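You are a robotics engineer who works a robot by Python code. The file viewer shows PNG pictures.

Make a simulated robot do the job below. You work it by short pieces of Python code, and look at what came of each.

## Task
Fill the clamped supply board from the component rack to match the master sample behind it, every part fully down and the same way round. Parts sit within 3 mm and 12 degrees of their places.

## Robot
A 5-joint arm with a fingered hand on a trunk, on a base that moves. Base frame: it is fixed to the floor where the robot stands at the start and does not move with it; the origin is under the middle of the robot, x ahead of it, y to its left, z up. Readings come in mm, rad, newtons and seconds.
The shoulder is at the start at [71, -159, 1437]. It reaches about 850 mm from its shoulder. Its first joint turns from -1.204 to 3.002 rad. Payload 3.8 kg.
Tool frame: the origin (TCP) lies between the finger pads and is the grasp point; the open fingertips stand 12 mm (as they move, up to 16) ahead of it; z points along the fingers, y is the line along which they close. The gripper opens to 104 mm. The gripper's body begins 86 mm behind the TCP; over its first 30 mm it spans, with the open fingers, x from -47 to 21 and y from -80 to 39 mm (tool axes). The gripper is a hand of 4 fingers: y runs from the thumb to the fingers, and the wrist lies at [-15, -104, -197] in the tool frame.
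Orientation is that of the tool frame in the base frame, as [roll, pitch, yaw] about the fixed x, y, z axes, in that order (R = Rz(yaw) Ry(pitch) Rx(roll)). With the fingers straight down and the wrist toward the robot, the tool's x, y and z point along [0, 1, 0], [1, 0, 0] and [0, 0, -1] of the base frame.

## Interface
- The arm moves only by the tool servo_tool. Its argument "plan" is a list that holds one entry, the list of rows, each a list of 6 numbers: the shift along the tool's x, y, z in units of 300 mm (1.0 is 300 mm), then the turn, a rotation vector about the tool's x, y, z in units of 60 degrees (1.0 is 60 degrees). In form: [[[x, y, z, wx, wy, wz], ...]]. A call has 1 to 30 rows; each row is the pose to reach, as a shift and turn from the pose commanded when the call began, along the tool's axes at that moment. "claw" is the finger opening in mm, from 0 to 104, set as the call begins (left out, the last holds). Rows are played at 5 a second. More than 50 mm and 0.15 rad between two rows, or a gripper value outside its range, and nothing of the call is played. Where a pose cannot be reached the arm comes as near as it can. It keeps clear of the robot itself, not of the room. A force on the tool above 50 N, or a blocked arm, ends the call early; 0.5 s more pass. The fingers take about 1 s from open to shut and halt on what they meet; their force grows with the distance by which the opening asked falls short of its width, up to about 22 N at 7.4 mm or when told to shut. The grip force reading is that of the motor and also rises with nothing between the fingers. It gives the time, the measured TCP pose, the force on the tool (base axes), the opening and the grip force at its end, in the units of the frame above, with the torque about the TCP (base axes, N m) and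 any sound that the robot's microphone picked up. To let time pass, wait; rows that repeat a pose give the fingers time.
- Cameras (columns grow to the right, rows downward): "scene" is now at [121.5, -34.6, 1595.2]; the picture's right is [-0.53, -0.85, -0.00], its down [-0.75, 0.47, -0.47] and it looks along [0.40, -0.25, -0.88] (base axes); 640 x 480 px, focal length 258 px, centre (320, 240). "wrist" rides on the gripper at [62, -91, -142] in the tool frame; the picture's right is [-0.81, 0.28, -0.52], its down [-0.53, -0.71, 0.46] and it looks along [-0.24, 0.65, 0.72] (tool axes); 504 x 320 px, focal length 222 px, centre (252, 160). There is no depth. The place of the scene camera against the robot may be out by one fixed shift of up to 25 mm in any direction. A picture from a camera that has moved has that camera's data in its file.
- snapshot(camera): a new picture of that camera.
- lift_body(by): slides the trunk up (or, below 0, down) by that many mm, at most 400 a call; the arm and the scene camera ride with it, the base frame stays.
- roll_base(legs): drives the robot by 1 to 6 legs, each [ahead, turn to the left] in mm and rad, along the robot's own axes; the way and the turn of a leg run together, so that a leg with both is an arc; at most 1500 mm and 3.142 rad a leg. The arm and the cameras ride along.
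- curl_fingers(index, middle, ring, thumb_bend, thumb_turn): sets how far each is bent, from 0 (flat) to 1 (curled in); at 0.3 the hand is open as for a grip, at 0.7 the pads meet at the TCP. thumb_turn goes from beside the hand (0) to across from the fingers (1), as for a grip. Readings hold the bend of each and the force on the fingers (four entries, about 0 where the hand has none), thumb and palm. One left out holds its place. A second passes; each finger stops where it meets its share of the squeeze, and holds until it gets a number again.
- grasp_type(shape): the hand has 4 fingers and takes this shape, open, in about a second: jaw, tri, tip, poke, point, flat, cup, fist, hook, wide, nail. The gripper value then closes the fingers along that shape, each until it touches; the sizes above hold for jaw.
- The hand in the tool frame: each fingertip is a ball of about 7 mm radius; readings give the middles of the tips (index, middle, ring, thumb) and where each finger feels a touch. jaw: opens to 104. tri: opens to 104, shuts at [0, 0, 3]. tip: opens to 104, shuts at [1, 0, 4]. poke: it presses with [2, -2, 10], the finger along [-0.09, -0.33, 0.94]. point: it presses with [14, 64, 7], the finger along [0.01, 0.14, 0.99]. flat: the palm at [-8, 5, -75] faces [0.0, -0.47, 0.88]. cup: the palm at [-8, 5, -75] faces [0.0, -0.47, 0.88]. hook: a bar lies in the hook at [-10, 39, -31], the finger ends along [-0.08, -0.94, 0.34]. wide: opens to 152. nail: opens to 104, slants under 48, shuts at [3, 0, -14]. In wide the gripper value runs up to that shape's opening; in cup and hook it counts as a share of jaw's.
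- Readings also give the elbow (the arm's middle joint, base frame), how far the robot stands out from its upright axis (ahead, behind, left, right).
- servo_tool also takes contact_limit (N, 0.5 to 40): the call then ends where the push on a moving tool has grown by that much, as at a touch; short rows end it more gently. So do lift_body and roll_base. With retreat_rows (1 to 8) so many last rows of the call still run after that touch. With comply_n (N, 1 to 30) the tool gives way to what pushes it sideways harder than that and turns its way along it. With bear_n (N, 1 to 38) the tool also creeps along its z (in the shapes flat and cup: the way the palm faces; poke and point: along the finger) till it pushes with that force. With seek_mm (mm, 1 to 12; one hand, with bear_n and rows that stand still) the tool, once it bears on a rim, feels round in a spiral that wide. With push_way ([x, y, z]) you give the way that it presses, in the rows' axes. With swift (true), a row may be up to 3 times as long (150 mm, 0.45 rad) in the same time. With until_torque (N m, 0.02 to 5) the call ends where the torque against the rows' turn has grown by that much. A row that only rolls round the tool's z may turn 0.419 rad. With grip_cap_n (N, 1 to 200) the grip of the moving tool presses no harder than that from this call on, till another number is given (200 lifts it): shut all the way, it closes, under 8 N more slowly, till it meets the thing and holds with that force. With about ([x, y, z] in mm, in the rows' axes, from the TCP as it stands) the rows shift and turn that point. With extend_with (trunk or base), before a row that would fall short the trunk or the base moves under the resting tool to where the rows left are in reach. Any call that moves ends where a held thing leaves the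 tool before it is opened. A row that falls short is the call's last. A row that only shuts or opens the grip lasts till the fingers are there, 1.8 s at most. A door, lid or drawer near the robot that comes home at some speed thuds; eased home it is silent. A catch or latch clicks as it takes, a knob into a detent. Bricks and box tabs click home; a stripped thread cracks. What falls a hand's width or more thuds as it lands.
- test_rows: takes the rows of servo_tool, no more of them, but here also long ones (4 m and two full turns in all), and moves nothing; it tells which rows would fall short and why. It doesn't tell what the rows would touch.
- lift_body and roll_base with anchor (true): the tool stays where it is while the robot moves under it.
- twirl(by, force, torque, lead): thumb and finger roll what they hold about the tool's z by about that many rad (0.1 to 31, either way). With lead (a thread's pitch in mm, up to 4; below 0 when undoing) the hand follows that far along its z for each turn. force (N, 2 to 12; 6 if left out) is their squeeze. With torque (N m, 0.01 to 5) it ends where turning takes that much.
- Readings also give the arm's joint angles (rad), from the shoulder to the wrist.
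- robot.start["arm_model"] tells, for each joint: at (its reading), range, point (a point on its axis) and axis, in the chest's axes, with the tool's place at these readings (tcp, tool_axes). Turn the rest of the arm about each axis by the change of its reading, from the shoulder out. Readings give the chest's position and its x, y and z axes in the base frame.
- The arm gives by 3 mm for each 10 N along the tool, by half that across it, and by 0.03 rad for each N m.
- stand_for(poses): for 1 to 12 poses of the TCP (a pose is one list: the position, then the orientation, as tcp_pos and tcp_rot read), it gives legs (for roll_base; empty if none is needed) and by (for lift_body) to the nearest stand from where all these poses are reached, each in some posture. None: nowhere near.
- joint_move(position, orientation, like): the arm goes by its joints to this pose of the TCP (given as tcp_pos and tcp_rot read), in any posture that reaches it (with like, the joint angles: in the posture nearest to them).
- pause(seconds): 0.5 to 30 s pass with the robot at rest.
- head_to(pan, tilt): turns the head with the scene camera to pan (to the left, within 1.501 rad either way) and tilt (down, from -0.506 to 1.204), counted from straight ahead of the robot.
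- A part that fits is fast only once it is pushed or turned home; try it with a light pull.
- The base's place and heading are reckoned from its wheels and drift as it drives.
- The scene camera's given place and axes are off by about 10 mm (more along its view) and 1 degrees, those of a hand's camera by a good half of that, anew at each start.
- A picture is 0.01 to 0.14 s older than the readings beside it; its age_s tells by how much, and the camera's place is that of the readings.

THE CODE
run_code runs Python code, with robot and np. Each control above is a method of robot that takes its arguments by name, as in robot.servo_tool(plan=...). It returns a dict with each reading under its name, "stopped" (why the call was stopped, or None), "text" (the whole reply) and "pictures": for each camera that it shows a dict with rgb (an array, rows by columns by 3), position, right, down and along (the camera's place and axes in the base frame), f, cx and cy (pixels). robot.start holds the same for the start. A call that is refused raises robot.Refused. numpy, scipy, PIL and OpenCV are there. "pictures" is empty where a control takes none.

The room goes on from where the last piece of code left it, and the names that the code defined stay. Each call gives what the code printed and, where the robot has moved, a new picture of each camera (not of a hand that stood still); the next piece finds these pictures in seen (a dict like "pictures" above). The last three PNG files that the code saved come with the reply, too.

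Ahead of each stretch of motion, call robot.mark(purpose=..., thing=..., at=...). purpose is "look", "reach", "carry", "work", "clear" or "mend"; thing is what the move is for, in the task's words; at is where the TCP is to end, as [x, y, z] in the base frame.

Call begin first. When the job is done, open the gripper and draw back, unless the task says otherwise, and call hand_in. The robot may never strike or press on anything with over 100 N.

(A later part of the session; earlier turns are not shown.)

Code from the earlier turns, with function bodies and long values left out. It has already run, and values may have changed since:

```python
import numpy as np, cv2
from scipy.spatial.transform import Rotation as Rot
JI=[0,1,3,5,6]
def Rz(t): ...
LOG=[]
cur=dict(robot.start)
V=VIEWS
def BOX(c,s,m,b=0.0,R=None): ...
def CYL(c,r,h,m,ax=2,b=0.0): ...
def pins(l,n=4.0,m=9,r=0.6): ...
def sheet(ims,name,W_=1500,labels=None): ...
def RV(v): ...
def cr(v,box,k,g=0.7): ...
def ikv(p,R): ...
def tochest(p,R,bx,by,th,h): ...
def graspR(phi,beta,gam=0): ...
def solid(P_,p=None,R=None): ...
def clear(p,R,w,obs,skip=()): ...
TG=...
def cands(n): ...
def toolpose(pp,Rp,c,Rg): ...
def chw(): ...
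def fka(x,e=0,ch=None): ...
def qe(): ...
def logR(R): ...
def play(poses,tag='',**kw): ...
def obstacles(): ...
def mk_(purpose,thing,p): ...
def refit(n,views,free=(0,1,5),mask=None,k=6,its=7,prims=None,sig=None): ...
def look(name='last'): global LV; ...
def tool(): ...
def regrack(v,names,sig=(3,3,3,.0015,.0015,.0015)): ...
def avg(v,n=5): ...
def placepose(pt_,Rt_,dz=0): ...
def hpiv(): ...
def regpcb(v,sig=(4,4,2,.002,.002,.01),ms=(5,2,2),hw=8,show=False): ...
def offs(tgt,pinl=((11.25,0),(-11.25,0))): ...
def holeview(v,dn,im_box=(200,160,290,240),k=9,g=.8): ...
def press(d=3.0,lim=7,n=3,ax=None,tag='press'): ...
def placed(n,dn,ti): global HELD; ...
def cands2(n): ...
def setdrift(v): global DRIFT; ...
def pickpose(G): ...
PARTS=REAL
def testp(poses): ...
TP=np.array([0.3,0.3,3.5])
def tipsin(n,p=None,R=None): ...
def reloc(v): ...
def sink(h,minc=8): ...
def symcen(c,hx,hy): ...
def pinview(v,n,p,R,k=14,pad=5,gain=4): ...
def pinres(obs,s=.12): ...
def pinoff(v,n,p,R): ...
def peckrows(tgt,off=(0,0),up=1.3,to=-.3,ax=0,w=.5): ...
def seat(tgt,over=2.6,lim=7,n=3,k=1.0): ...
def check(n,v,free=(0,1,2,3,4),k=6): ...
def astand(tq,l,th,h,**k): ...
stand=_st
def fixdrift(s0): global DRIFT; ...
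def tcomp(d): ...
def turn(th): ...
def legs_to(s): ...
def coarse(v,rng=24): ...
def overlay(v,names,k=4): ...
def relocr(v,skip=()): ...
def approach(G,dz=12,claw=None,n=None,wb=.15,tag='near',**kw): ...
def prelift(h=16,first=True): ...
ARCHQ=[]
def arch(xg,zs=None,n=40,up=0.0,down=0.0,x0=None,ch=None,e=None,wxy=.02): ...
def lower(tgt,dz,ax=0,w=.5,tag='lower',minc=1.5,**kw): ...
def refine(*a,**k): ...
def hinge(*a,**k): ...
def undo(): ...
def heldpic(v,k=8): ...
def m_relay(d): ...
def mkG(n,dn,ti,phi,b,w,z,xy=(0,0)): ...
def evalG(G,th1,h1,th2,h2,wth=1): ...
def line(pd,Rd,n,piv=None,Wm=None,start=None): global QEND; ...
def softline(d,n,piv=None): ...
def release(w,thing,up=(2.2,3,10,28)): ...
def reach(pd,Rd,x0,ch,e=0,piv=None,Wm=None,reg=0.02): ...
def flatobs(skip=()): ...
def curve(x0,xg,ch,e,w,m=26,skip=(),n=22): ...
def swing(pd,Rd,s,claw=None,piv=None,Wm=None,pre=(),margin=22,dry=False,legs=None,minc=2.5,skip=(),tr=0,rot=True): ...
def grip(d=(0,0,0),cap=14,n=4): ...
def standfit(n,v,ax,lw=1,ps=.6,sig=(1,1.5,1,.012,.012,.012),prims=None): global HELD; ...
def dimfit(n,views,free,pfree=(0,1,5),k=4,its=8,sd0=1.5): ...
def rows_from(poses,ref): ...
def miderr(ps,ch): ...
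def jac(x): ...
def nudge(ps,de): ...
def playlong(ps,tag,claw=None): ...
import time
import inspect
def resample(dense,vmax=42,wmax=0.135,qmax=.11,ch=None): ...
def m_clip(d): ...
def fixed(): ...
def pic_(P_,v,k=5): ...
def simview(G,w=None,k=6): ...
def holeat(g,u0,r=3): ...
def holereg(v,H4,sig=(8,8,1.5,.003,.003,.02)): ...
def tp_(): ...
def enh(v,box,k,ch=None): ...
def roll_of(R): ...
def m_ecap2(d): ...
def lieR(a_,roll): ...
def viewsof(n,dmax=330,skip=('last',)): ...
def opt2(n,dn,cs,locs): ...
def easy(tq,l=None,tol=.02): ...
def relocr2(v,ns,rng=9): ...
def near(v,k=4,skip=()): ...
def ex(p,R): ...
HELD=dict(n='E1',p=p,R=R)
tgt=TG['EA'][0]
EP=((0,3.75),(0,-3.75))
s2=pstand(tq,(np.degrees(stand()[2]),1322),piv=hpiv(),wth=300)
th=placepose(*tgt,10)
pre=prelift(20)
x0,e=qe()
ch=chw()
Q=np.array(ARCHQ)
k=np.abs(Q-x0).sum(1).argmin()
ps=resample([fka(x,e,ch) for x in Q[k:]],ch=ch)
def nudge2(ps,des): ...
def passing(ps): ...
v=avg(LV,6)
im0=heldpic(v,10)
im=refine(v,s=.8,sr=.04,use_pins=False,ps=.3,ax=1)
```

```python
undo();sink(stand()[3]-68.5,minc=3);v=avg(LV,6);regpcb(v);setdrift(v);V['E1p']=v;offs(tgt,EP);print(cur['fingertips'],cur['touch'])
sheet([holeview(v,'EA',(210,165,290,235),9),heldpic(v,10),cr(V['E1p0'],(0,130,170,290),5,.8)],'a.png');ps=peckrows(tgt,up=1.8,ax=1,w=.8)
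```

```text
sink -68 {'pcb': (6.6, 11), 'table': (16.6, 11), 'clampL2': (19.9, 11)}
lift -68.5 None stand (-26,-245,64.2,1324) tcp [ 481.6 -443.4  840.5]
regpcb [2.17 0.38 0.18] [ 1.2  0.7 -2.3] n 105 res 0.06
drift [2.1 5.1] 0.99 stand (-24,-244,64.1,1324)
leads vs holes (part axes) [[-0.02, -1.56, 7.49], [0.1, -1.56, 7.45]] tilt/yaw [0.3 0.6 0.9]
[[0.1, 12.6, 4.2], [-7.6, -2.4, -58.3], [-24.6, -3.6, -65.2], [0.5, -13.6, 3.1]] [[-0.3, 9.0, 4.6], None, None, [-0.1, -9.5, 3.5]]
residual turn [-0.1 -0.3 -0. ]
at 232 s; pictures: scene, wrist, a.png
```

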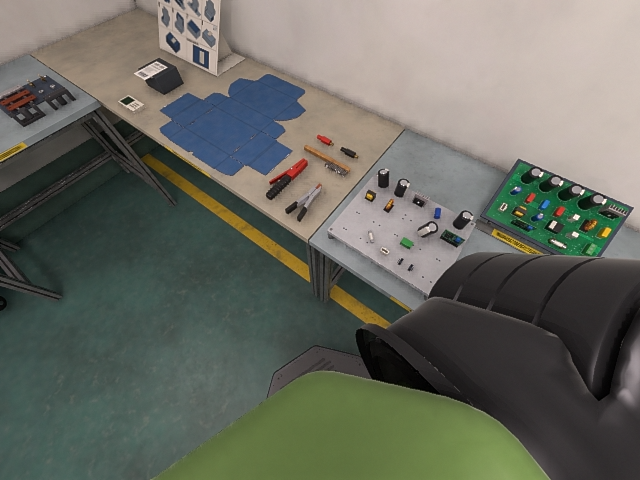

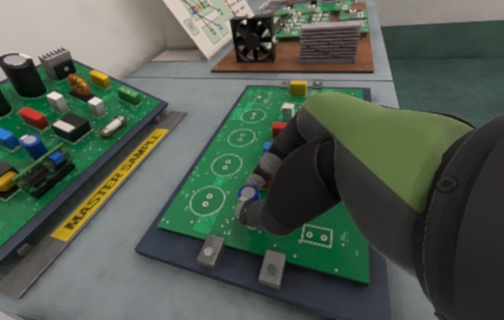

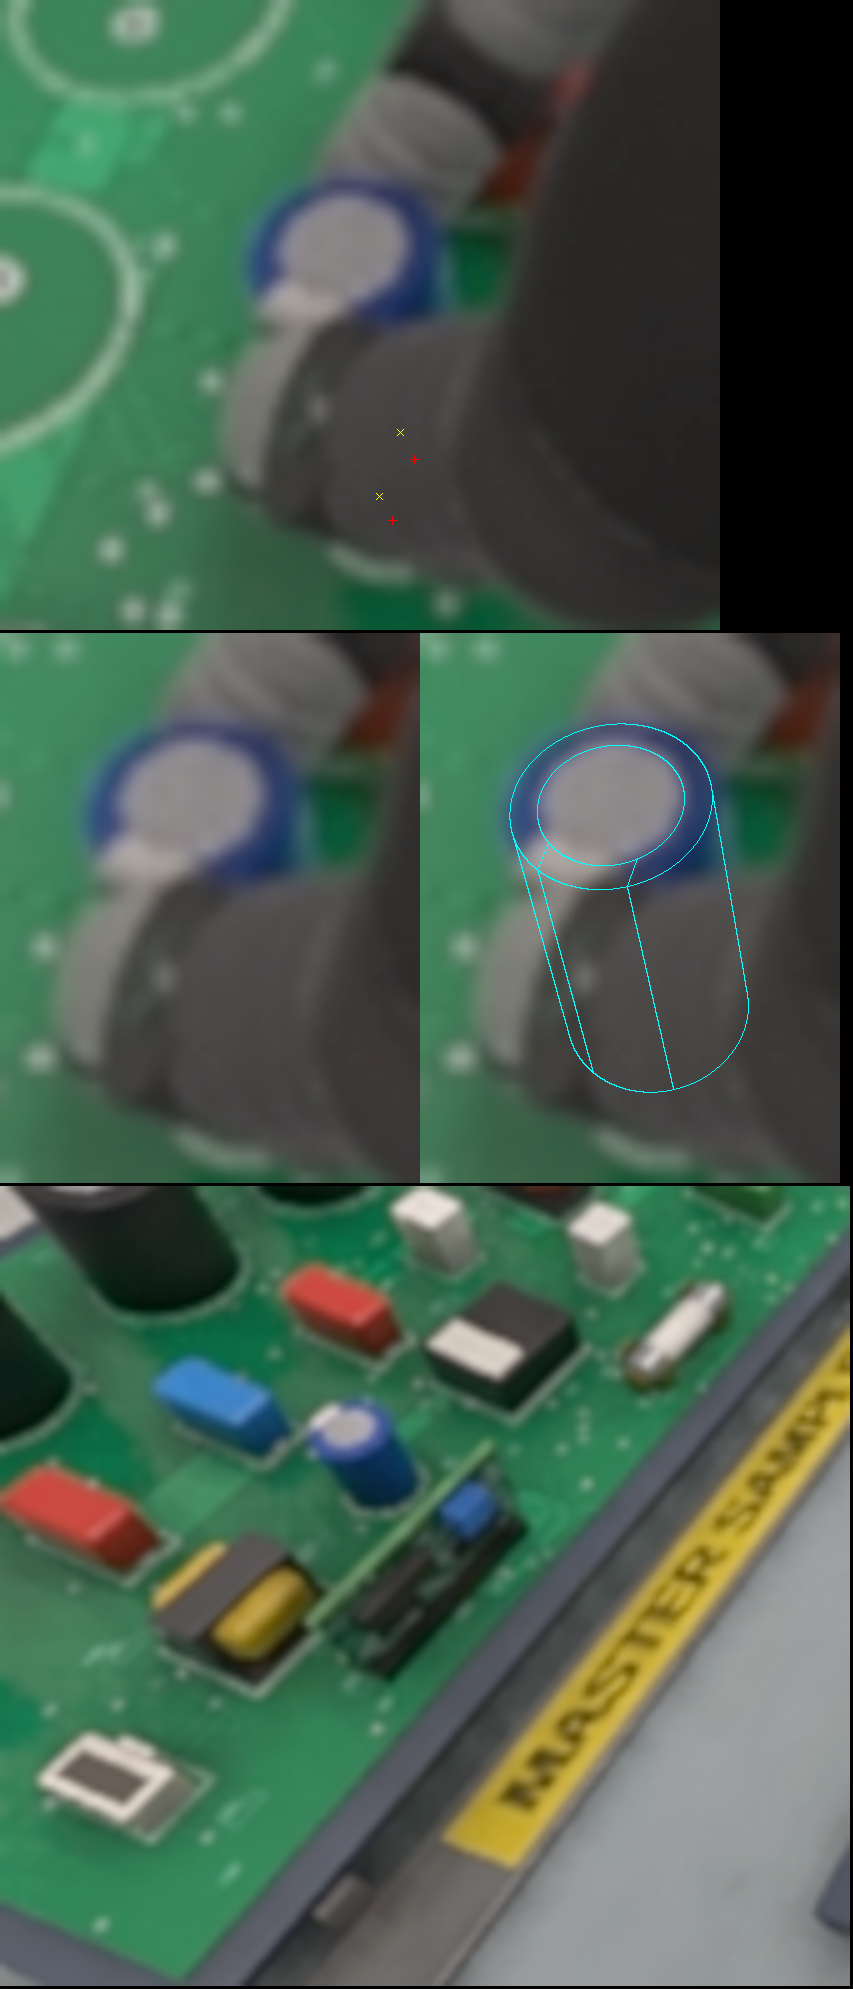

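```python
HELD['R']=HELD['R']@Rz(np.radians(-3));ps=peckrows(tgt,up=2.2,ax=1,w=.8);print(testp(ps))
r=play(ps,'peck',contact_limit=2);v=avg(LV,4);regpcb(v);offs(tgt,EP);print(cur['finger forces'],cur['ft_torque'])
sheet([holeview(v,'EA',(210,165,290,235),9),heldpic(v,10)],'a.png')
```

```text
residual turn [-0.3 -1.7 -0.3]
None
[peck] t 234.3 rows 5 stop stopped in row 5: the force on the tool changed by as much as was asked; the commanded pose now lies on the row's line, as far along as the tool got tcp [ 483.1 -445.3  829.1] err [-1.5 -0.2  1.2] [ 0.  -0.   0.1] F [-0.8, 0.6, 2.4] w 11.9 g 14.0 h 1323.9 {'touch': [[-0.1, 9.1, 4.0], None, None, [0.4, -8.5, 3.1]], "joints allow a turn about the tool's z of": [0.0, 0.0], 'stopped in row 5': "the force on the tool changed by as much as was asked; the commanded pose now lies on the row's line, as far along as the tool got"}
regpcb [ 1.26 -0.12 -0.27] [0.3 0.5 0.9] n 125 res 0.05
leads vs holes (part axes) [[0.19, 0.26, -4.42], [0.17, 0.26, -4.37]] tilt/yaw [-0.3 -1.7 -0.1]
[12.3, 0.0, 0.1, 0.1, 12.5, 0.1] [-0.02, -0.04, -0.03]
at 234 s; pictures: scene, wrist, a.png
```

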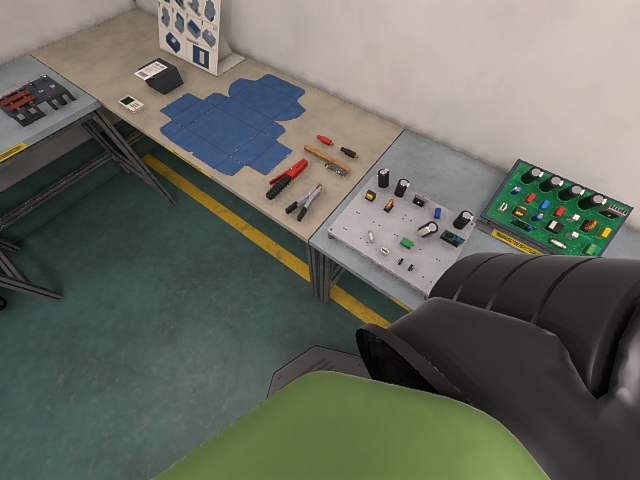

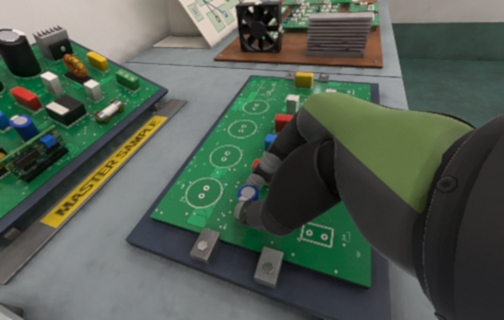

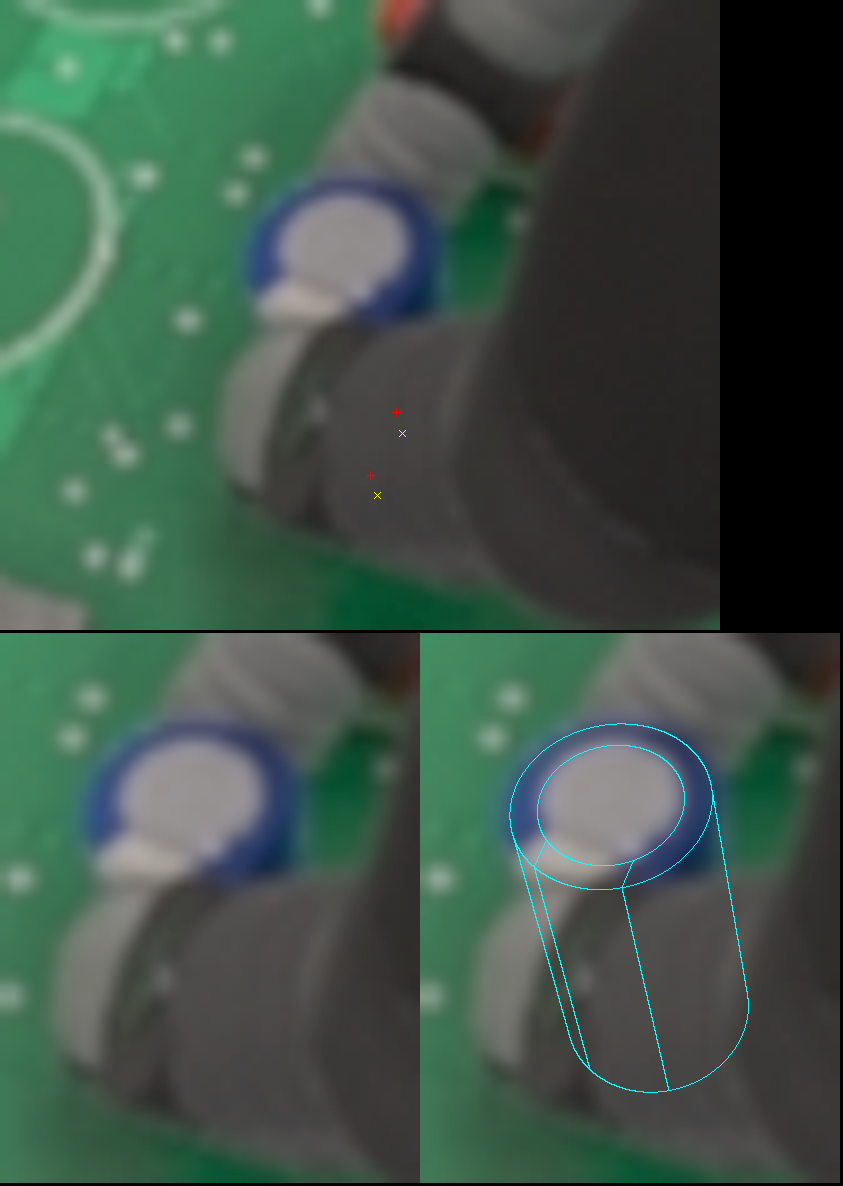

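```python
mk_('work','small blue capacitor',tool()[0]-[0,0,1]);r=press(3,4.5);v=avg(LV,3);regpcb(v);offs(tgt,EP);im=heldpic(v)
assert r['stopped']
placed('E1','EA',0);release(26,'small blue capacitor',up=(1.5,2.5,12,36));v=avg(LV,4);regpcb(v);setdrift(v);V['E1c']=v
sheet([im]+check('E1',v,k=8,free=(0,1,2,5))+overlay(v,['E1'],8),'a.png')
```

```text
[press] t 235.5 rows 3 stop stopped in row 3: the force on the tool changed by as much as was asked; the commanded pose now lies on the row's line, as far along as the tool got tcp [ 484.7 -444.3  826.4] err [0.1 1.1 0.6] [ 0.1 -0.3  0.1] F [-0.6, 1.4, 1.6] w 13.7 g 14.1 h 1323.9 {'touch': [[3.3, 10.0, 3.9], None, None, [0.5, -9.0, 3.0]], "joints allow a turn about the tool's z of": [0.0, 0.0], 'stopped in row 3': "the force on the tool changed by as much as was asked; the commanded pose now lies on the row's line, as far along as the tool got"}
regpcb [ 0.24 -0.06  1.44] [-0.   0.3 -1.4] n 121 res 0.05
leads vs holes (part axes) [[-0.02, -0.74, -5.38], [-0.04, -0.74, -5.32]] tilt/yaw [-0.4 -1.8 -0.2]
[release] t 237.6 rows 4 stop None tcp [ 486.6 -444.6  863.6] err [ 2.  -0.2 -0. ] [-0.4 -0.1 -0. ] F [-0.2, 0.4, 0.6] w 26.8 g 0.0 h 1323.9 {"joints allow a turn about the tool's z of": [0.0, 0.0]}
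regpcb [ 0.4  -0.65 -0.17] [0.6 0.1 0.1] n 73 res 0.05
drift [2.  5.1] 1.0 stand (-24,-244,64.1,1324)
E1 refit [ 0. -0.  0.  0.] sd [0.4  0.4  1.5  2.86] rms 0.0
at 238 s; pictures: scene, wrist, a.png
```

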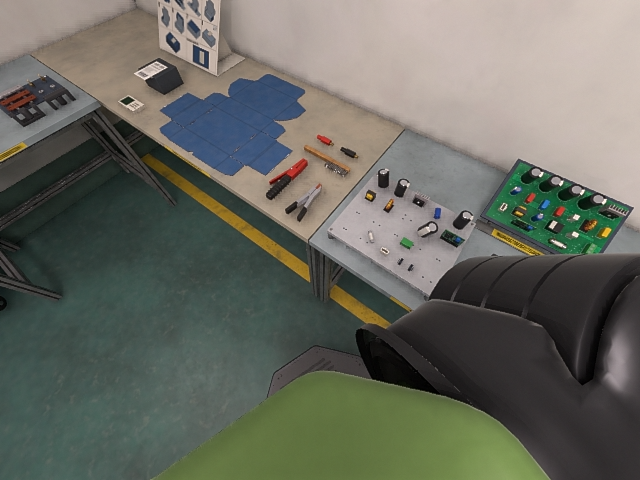

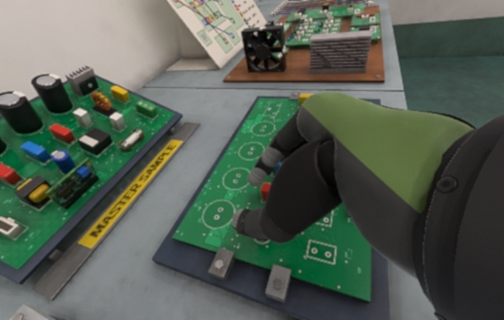

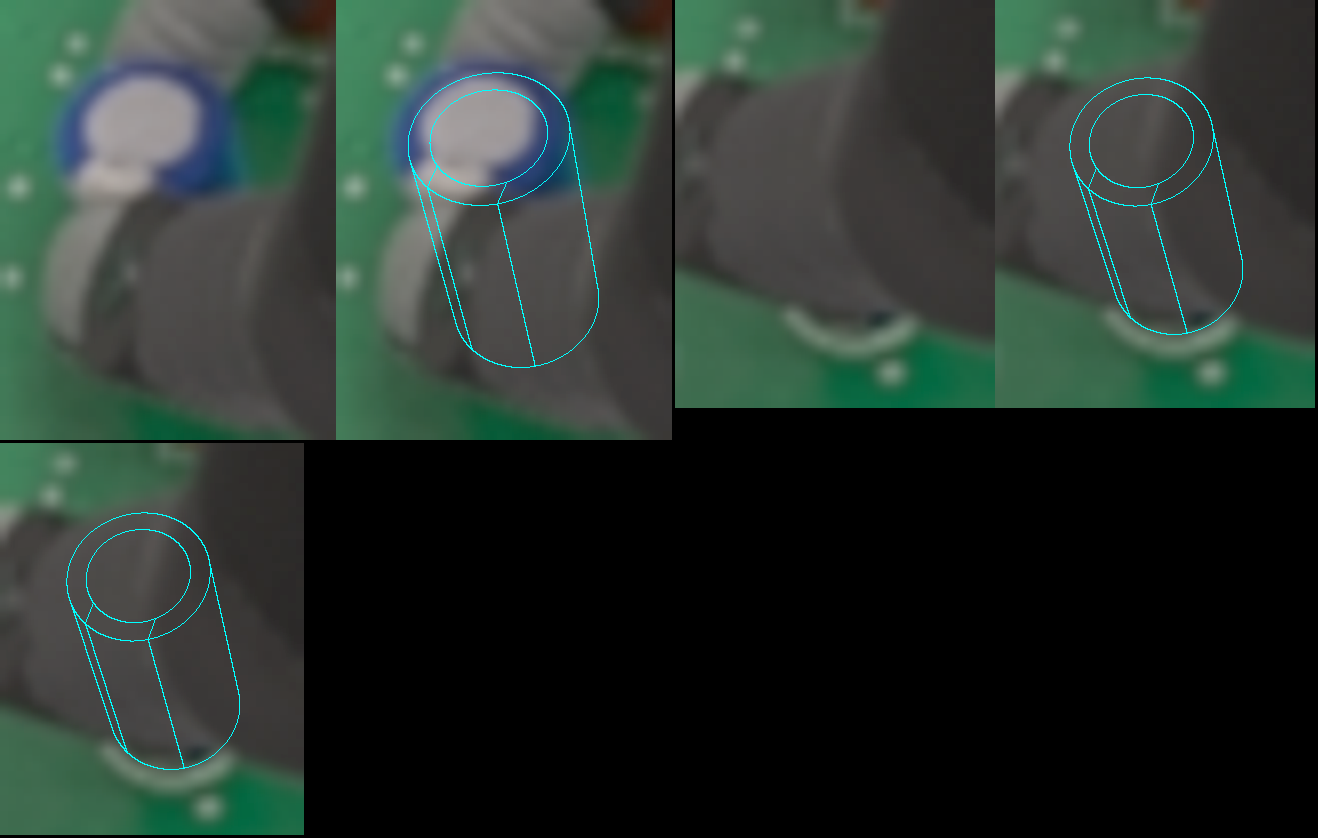

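```python
THS=np.radians(np.arange(-10,115,1.));HSS=np.arange(1150,1476,5.);THM,HM_=np.meshgrid(THS,HSS,indexing='ij')
def feas(tq,l=None,mm=.17,tol=.012):
    l=stand()[:2] if l is None else l
    p,R=tochest(tq[0],tq[1],l[0],l[1],THM,HM_);Q,E=ikv(p,R);Q,E=Q[0],E[0]
    m=np.minimum((Q-[-1.2,-.12,.3,-2.0,-3.0]).min(-1),([2.8,1.4,2.3,2.0,3.0]-Q).min(-1));ok=(np.abs(np.nan_to_num(E,nan=1))<tol)&~((Q[...,0]<-.1)&(Q[...,1]<.45))&(m>mm)
    return np.degrees(THM[ok]),HM_[ok],Q[ok],m[ok]
def search(n,dns,cs,w,top=10,l=None,s0=None,P_=None,minb=2.5,o=None,mm=.17,l2=None):
    P_=P_ or PARTS[n];s0=stand() if s0 is None else s0;o=obstacles() if o is None else o;out=[]
    for c,phi,b in cs:
        c=np.array(c,float);Rg=graspR(phi,b);tp=toolpose(P_['p'],P_['R'],c,Rg);b1=clear(*tp,w+9,o,(n,'rack'))
        if b1[0]<minb or clear(*tp,w+9,{'r':o['rack']})[0]<1:continue
        A=feas(tp,l,mm)
        if not len(A[0]):continue
        for dn in dns:
            for ti,t in enumerate(TG[dn]):
                tq=toolpose(*t,c,Rg);b2=clear(*tq,w+7,o,(n,))
                if b2[0]<minb:continue
                B=feas((tq[0]+[0,0,3],tq[1]),l if l2 is None else l2,mm)
                if not len(B[0]):continue
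                f=lambda t1,h1,t2,h2:np.abs(t1-t2)*.05+(np.abs(t1-t2)>1)*1+np.abs(h1-h2)*.012
                C=f(np.degrees(s0[2]),s0[3],A[0],A[1])[:,None]+f(A[0][:,None],A[1][:,None],B[0],B[1])+np.abs(A[2][:,None]-B[2]).max(-1)*1.5+np.abs(A[2]-qe()[0]).max(-1)[:,None]*1.2+np.maximum(.35-A[3],0)[:,None]*8+np.maximum(.35-B[3],0)*12
                i,j=np.unravel_index(C.argmin(),C.shape);out.append((C[i,j],f'{dn} ti{ti} phi{phi} b{b} z{c[2]:.0f} pick {A[0][i]:.0f},{A[1][i]:.0f} {A[2][i].round(2)} {b1[:2]} place {B[0][j]:.0f},{B[1][j]:.0f} {B[2][j].round(2)} {b2[:2]}'))
    for c,s in sorted(out)[:top]:print(round(c,1),s)
t0=time.time();search('CC',['C4'],[((0,0,38),phi,b) for phi in range(-180,180,15) for b in(-15,0,15,30)],34);print(time.time()-t0)
print(viewsof('CC'))
```

```text
12.3 C4 ti0 phi30 b15 z38 pick 43,1465 [ 0.36  0.32  0.97 -1.66  2.11] (7.7, 'KD') place 43,1455 [-0.63  0.88  0.91  0.13  0.91] (25.3, 'WB')
12.4 C4 ti0 phi60 b15 z38 pick 52,1425 [ 0.03  0.49  1.45 -1.68  1.89] (3.6, 'KD') place 51,1415 [-0.77  0.92  0.64  0.72  0.69] (30.6, 'pcb')
12.5 C4 ti0 phi90 b30 z38 pick 64,1420 [-0.2   0.65  1.54 -1.63  1.62] (17.2, 'KD') place 47,1375 [-0.8   0.99  0.66  0.98  0.17] (30.6, 'pcb')
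12.6 C4 ti0 phi75 b15 z38 pick 53,1370 [-0.09  0.58  1.73 -1.73  1.75] (9.5, 'KD') place 52,1375 [-0.87  0.99  0.61  0.94  0.59] (30.6, 'pcb')
12.6 C4 ti0 phi15 b15 z38 pick 36,1460 [ 0.55  0.23  0.73 -1.66  2.23] (15.8, 'KD') place 37,1410 [-0.71  1.01  1.28 -0.29  1.18] (20.2, 'WB')
12.8 C4 ti0 phi105 b30 z38 pick 64,1365 [-0.36  0.77  1.81 -1.66  1.54] (24.2, 'KD') place 48,1325 [-0.91  1.08  0.61  1.22  0.08] (30.6, 'pcb')
12.9 C4 ti0 phi90 b15 z38 pick 55,1345 [-0.23  0.69  1.89 -1.65  1.67] (17.1, 'KD') place 54,1330 [-0.98  1.05  0.55  1.18  0.47] (30.6, 'pcb')
13.0 C4 ti0 phi15 b30 z38 pick 30,1390 [ 0.81  0.18  0.47 -1.82  2.  ] (10.7, 'KD') place 29,1355 [-0.57  1.01  1.58 -0.75  0.85] (19.2, 'WB')
13.0 C4 ti0 phi30 b0 z38 pick 48,1450 [ 0.11  0.39  1.32 -1.65  2.39] (11.1, 'KD') place 48,1410 [-0.81  0.98  0.79  0.5   1.29] (25.4, 'WB')
13.1 C4 ti0 phi45 b0 z38 pick 51,1420 [-0.03  0.47  1.55 -1.65  2.27] (4.5, 'KD') place 50,1380 [-0.87  1.02  0.7   0.75  1.16] (30.5, 'pcb')
5.054548501968384
[(200, 'FBd'), (202, 'FBd2'), (202, 'FBg'), (225, 'FBh'), (228, 'r2'), (263, 'E1d'), (263, 'E1h'), (264, 'E1g'), (272, 'r1'), (276, 'RLl'), (285, 'WBd0'), (286, 'WBh'), (290, 'RLh'), (300, 'WBd'), (301, 'WBg'), (301, 'WBs')]
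at 238 s; pictures: none, as the robot has not moved
```

```python
def m_ecap3(d):
    r,h,ri,sw,pit,e,dh=d[:7];k=np.sqrt(r*r-sw*sw/4)
    def m(X,n):return np.where((n[:,2]>.5)&(np.hypot(X[:,0],X[:,1])<ri),1,0)
    return [CYL((0,0,h/2),r,h,m),BOX((0,-(r+e+ri)/2,(h+dh)/2),(sw,r+e-ri,h+dh),2)]+pins([(0,pit/2),(0,-pit/2)])
CC0=dict(PARTS['CC']);PARTS['CC'].update(mk=m_ecap3,d=np.array([16.9,50,11.6,14.3,10,.3,.3]))
vs=['FBh','r2','E1d','E1h','r1','RLl','WBh','WBd0']
ims=dimfit('CC',vs,[0,1,2,3,5,6],pfree=(0,1,2,3,4,5),k=5,sd0=1);sheet(ims,'a.png');print(PARTS['CC']['p'],np.degrees(Rot.from_matrix(PARTS['CC']['R']).as_euler('xyz')))
```

```text
CC pose [-0.41  0.9   0.53  0.02  0.01  0.  ] d [16.9 50.  11.2 15.9 10.   0.2  0.4] rms 6.0
[ 552.82 -212.51  830.16] [   0.04   16.51 -121.09]
at 238 s; pictures: a.png
```

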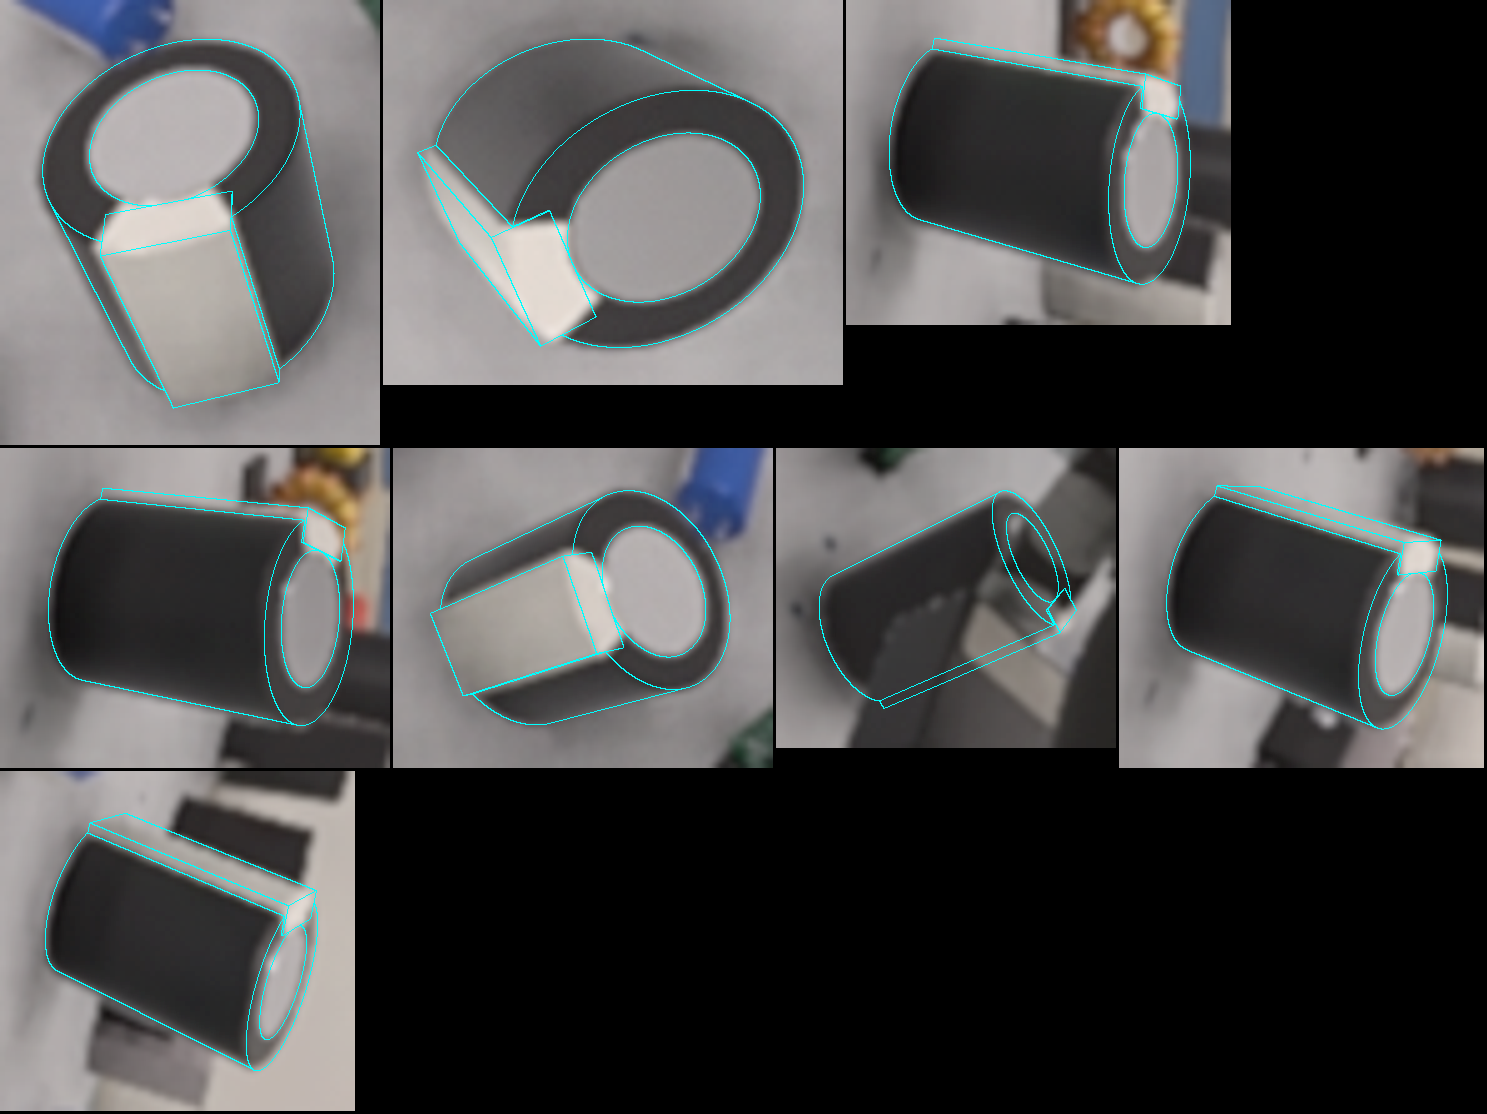

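```python
DB3=PARTS['CC']['d'].copy();DB3[3]=15.3
for n in('CA','CB','CC','CD'):PARTS[n].update(mk=m_ecap3,d=DB3.copy())
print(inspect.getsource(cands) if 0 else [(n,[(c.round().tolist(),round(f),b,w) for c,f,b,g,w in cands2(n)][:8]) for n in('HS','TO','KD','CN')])
o=obstacles();o['CC']=solid(PARTS['CC'],*TG['C4'][0]);sx=np.r_[stand()[:2],np.radians(54),1340]
print('HS');search('HS',['HS'],[((0,0,28),phi,b) for phi in(0,180) for b in(-15,0,15,30)],16,top=3,o=o,s0=sx);search('HS',['HS'],[((2,0,28),phi,b) for phi in(90,-90) for b in(-15,0,15,30)],41,top=2,o=o,s0=sx)
o['HS']=solid(PARTS['HS'],*TG['HS'][0])
print('TO');search('TO',['TO'],[((0,0,26),phi,b) for phi in(90,-90) for b in(-30,-15,0,15,30)],9,top=3,o=o,s0=sx);search('TO',['TO'],[((0,0,20),phi,b) for phi in(0,180) for b in(-30,-15,0,15,30)],33,top=3,o=o,s0=sx)
```

```text
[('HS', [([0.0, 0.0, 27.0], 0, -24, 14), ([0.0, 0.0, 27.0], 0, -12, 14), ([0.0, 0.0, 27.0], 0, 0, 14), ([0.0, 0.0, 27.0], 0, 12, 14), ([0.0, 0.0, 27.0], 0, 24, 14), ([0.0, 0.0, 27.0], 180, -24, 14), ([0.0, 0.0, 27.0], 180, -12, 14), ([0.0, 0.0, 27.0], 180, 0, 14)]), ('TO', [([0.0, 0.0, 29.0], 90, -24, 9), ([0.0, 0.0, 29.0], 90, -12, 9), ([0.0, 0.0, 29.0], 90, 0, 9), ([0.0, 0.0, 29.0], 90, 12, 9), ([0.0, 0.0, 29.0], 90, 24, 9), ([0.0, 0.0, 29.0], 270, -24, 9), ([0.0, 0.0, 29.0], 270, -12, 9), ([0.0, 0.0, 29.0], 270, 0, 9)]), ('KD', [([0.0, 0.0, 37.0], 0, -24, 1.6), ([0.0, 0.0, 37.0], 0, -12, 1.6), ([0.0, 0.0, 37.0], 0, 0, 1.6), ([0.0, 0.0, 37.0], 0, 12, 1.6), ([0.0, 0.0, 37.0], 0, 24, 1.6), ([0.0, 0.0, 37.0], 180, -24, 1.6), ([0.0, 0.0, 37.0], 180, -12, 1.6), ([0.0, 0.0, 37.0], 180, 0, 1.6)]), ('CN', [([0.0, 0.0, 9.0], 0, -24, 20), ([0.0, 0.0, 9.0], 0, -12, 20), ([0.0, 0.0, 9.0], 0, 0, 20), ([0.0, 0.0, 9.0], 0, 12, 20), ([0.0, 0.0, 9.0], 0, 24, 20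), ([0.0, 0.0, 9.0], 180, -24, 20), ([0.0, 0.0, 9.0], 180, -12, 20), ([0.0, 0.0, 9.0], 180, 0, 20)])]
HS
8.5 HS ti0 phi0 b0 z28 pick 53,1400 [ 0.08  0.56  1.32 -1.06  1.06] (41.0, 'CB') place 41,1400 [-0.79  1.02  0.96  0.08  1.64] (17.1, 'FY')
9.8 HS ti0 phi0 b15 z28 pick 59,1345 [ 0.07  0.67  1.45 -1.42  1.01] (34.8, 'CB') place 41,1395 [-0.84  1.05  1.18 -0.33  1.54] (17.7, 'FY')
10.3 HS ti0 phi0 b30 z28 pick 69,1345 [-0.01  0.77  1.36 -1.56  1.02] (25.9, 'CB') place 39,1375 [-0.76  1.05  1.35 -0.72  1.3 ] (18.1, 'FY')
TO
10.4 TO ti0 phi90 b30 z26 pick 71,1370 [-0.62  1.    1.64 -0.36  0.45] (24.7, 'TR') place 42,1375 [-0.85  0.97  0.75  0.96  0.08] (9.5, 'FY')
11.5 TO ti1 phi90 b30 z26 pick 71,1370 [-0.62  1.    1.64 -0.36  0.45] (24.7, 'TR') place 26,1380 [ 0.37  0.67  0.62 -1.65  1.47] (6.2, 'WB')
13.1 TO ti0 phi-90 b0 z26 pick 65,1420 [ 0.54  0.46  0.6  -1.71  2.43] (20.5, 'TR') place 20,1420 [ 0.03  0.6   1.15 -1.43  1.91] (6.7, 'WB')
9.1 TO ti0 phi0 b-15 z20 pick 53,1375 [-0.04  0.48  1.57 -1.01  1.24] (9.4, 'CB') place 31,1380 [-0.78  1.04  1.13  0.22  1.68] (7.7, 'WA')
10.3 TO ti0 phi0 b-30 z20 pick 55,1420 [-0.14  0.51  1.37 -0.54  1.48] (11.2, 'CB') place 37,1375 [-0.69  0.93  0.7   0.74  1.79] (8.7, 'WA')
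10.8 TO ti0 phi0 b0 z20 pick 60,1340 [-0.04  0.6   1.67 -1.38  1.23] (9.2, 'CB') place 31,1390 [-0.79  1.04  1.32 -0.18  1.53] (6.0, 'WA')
at 238 s; pictures: none, as the robot has not moved
```

```python
G=mkG('CC','C4',0,90,17,34,38);s1,s2=evalG(G,55,1345,55,1335);tp=pickpose(G)
swing(tp[0]+[0,0,42],tp[1],s1,claw=48,dry=True);print(np.round(ARCHQ[::6],2),[round(float(jac(x)),3) for x in ARCHQ[::6]])
```

```text
b 17 {} {}
stand (-24,-244,53.9,1352) [-0.19  0.66  1.86 -1.66  1.61] [-0. -0. -0.] elbow [ 310. -427. 1082.]
stand (-24,-244,55.0,1339) [-0.94  1.01  0.5   1.19  0.42] [0. 0. 0.] elbow [ 318. -553. 1208.]
swing raise 0 q [-0.18  0.71  1.97 -1.79  1.61] sweep {'CC': (23.0, 39), 'KD': (41.4, 39), 'TO': (56.2, 0)} path {'CC': (25.9, 32), 'KD': (39.4, 26), 'rack': (47.9, 16)} rows 41
[[-1.1   0.96  2.01 -1.65 -2.61]
 [-1.01  0.92  2.03 -1.66 -2.18]
 [-0.9   0.89  2.04 -1.68 -1.75]
 [-0.79  0.88  2.06 -1.69 -1.32]
 [-0.68  0.87  2.07 -1.71 -0.89]
 [-0.58  0.87  2.07 -1.73 -0.46]
 [-0.48  0.86  2.07 -1.75 -0.03]
 [-0.39  0.85  2.06 -1.78  0.4 ]
 [-0.31  0.82  2.04 -1.79  0.83]
 [-0.24  0.77  2.01 -1.8   1.26]] [0.105, 0.109, 0.111, 0.113, 0.114, 0.115, 0.117, 0.119, 0.124, 0.13]
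at 238 s; pictures: none, as the robot has not moved
```

```python
mk_('reach','big black capacitor',tp[0]);swing(tp[0]+[0,0,42],tp[1],s1,claw=48)
v=avg(LV,4);V['CCh']=v;ns=near(v);print(ns);relocr2(v,ns);p,R,ims=refit('CC',[v],free=(0,1,5));sheet([cr(v,(100,40,400,320),3)]+ims+overlay(v,ns,4),'a.png')
```

```text
swing raise 0 q [-0.18  0.71  1.97 -1.79  1.61] sweep {'CC': (23.0, 39), 'KD': (41.4, 39), 'TO': (56.2, 0)} path {'CC': (25.9, 32), 'KD': (39.4, 26), 'rack': (47.9, 16)} rows 41
lift 27.7 None stand (-22,-244,64.1,1352) tcp [ 487.1 -445.2  890.1]
nudge ['-5/4', '0/4', '-5/4', '0/4']
[swing] t 243.0 rows 20 stop None tcp [ 516.8 -302.6  926.9] err [-1.7  1.1  0. ] [-0.1  0.   0.2] F [0.3, -0.7, 0.6] w 46.9 g 0.0 h 1351.9 {"joints allow a turn about the tool's z of": [0.0, 0.0]}
nudge ['-5/4', '-5/3', '-10/4', '-5/4']
[swing] t 248.1 rows 20 stop None tcp [ 533.9 -121.9  913.8] err [ 0.1 -0.4  1.9] [-0.  -0.2 -0. ] F [0.6, 0.2, -0.7] w 46.9 g 0.1 h 1351.9 {"joints allow a turn about the tool's z of": [0.0, 0.0]}
turn -10.2 None stand (-22,-244,53.4,1352) wanted 53.9
['TO', 'TB', 'CB', 'CC']
coarse 6.0 [ 0.  -0.5] 0.0
drift [2.5 3.7] 0.82 stand (-22,-245,53.4,1352)
reg [-0.41 -0.03 -0.06] [-0.62 -2.75  1.1 ] rms 6.0 {'h1a': [-0.2, -0.2], 'h1b': [-0.2, -0.2], 'h2b': [-0.0, -0.3], 'h3a': [0.0, -0.1], 'h3b': [-0.2, 0.0], 'h5b': [-0.4, -0.1]}
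drift [1.9 3.2] 0.88 stand (-23,-246,53.5,1352)
CC refit [-0.08 -1.05 -2.21] sd [0.04 0.05 0.26] rms 5.9
at 250 s; pictures: scene, wrist, a.png
```

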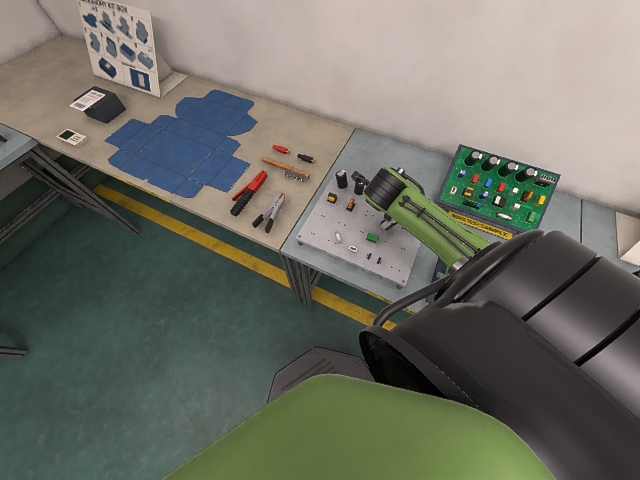

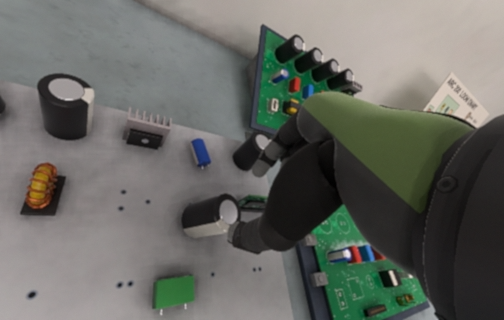

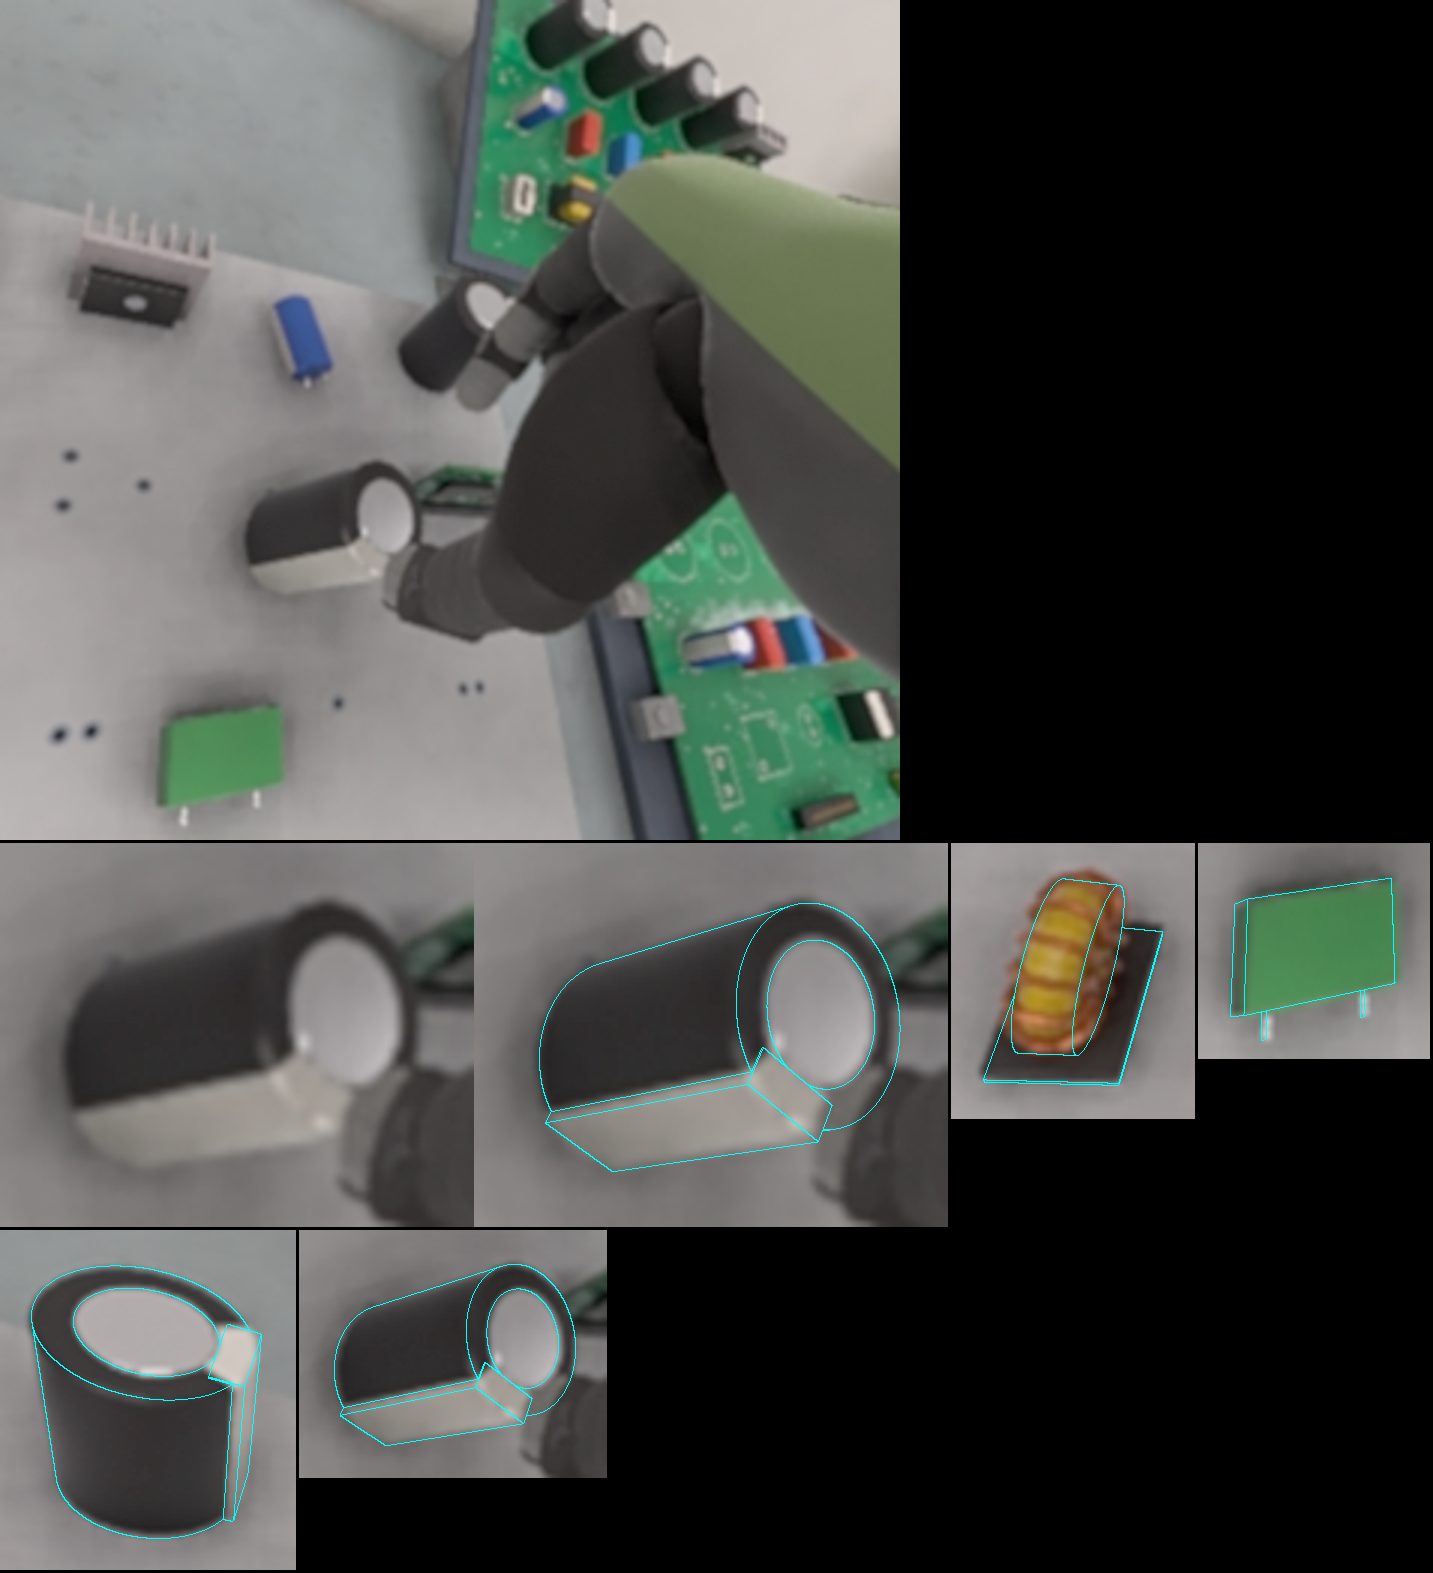

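```python
PARTS['CC'].update(p=(p+PARTS['CC']['p'])/2,R=RV(logR(R@PARTS['CC']['R'].T)/2)@PARTS['CC']['R'])
v2=dict(v);regpcb(v2);ims=overlay(v2,['E1','RA'],10)+check('E1',v2,free=(0,1,2,3,4),k=8)
approach(G,dz=3,wb=.5,n=5);v=avg(LV,4);V['CCd']=v;regrack(v,near(v),sig=(2,2,1.5,.0015,.0015,.0015));setdrift(v);p,R,i2=refit('CC',[v],free=(0,1,5));tipsin('CC')
sheet(ims+i2,'a.png')
```

```text
regpcb [0.13 0.59 0.42] [-0.2 -0.1 -0.6] n 17 res 0.04
E1 refit [-0.15  0.02  2.67 -4.7  -0.38] sd [0.16 0.32 0.41 1.   0.39] rms 8.1
left over [ 0.4  0.3 -0. ] {'CC': (5.0, 2), 'KD': (15.7, 4), 'TB': (30.3, 4)}
[near] t 251.3 rows 5 stop None tcp [ 546.7 -222.9  873.9] err [ 0.1 -0.6  0.8] [0.  0.2 0.1] F [-0.6, 0.3, -0.5] w 47.0 g 0.1 h 1351.9 {"joints allow a turn about the tool's z of": [0.0, 0.0]}
reg [-0.07  0.74 -0.78] [ 1.13 -3.38 -0.25] rms 5.9 {'h1a': [-0.1, -0.2], 'h1b': [-0.1, -0.2], 'h2b': [-0.0, -0.3], 'h3a': [-0.2, -0.1], 'h3b': [-0.4, 0.1], 'h5b': [-0.2, -0.2]}
drift [1.1 4. ] 0.82 stand (-24,-245,53.4,1352)
CC refit [-0.12 -0.52 -0.14] sd [0.04 0.05 0.23] rms 5.2
tips in part [[-1.2, 32.6, 39.6], [-0.9, -31.2, 41.5]] above rack [np.float64(42.4), np.float64(44.1)] [0.0, 0.0, 0.1, 0.1, 0.0, 0.1]
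at 251 s; pictures: scene, wrist, a.png
```

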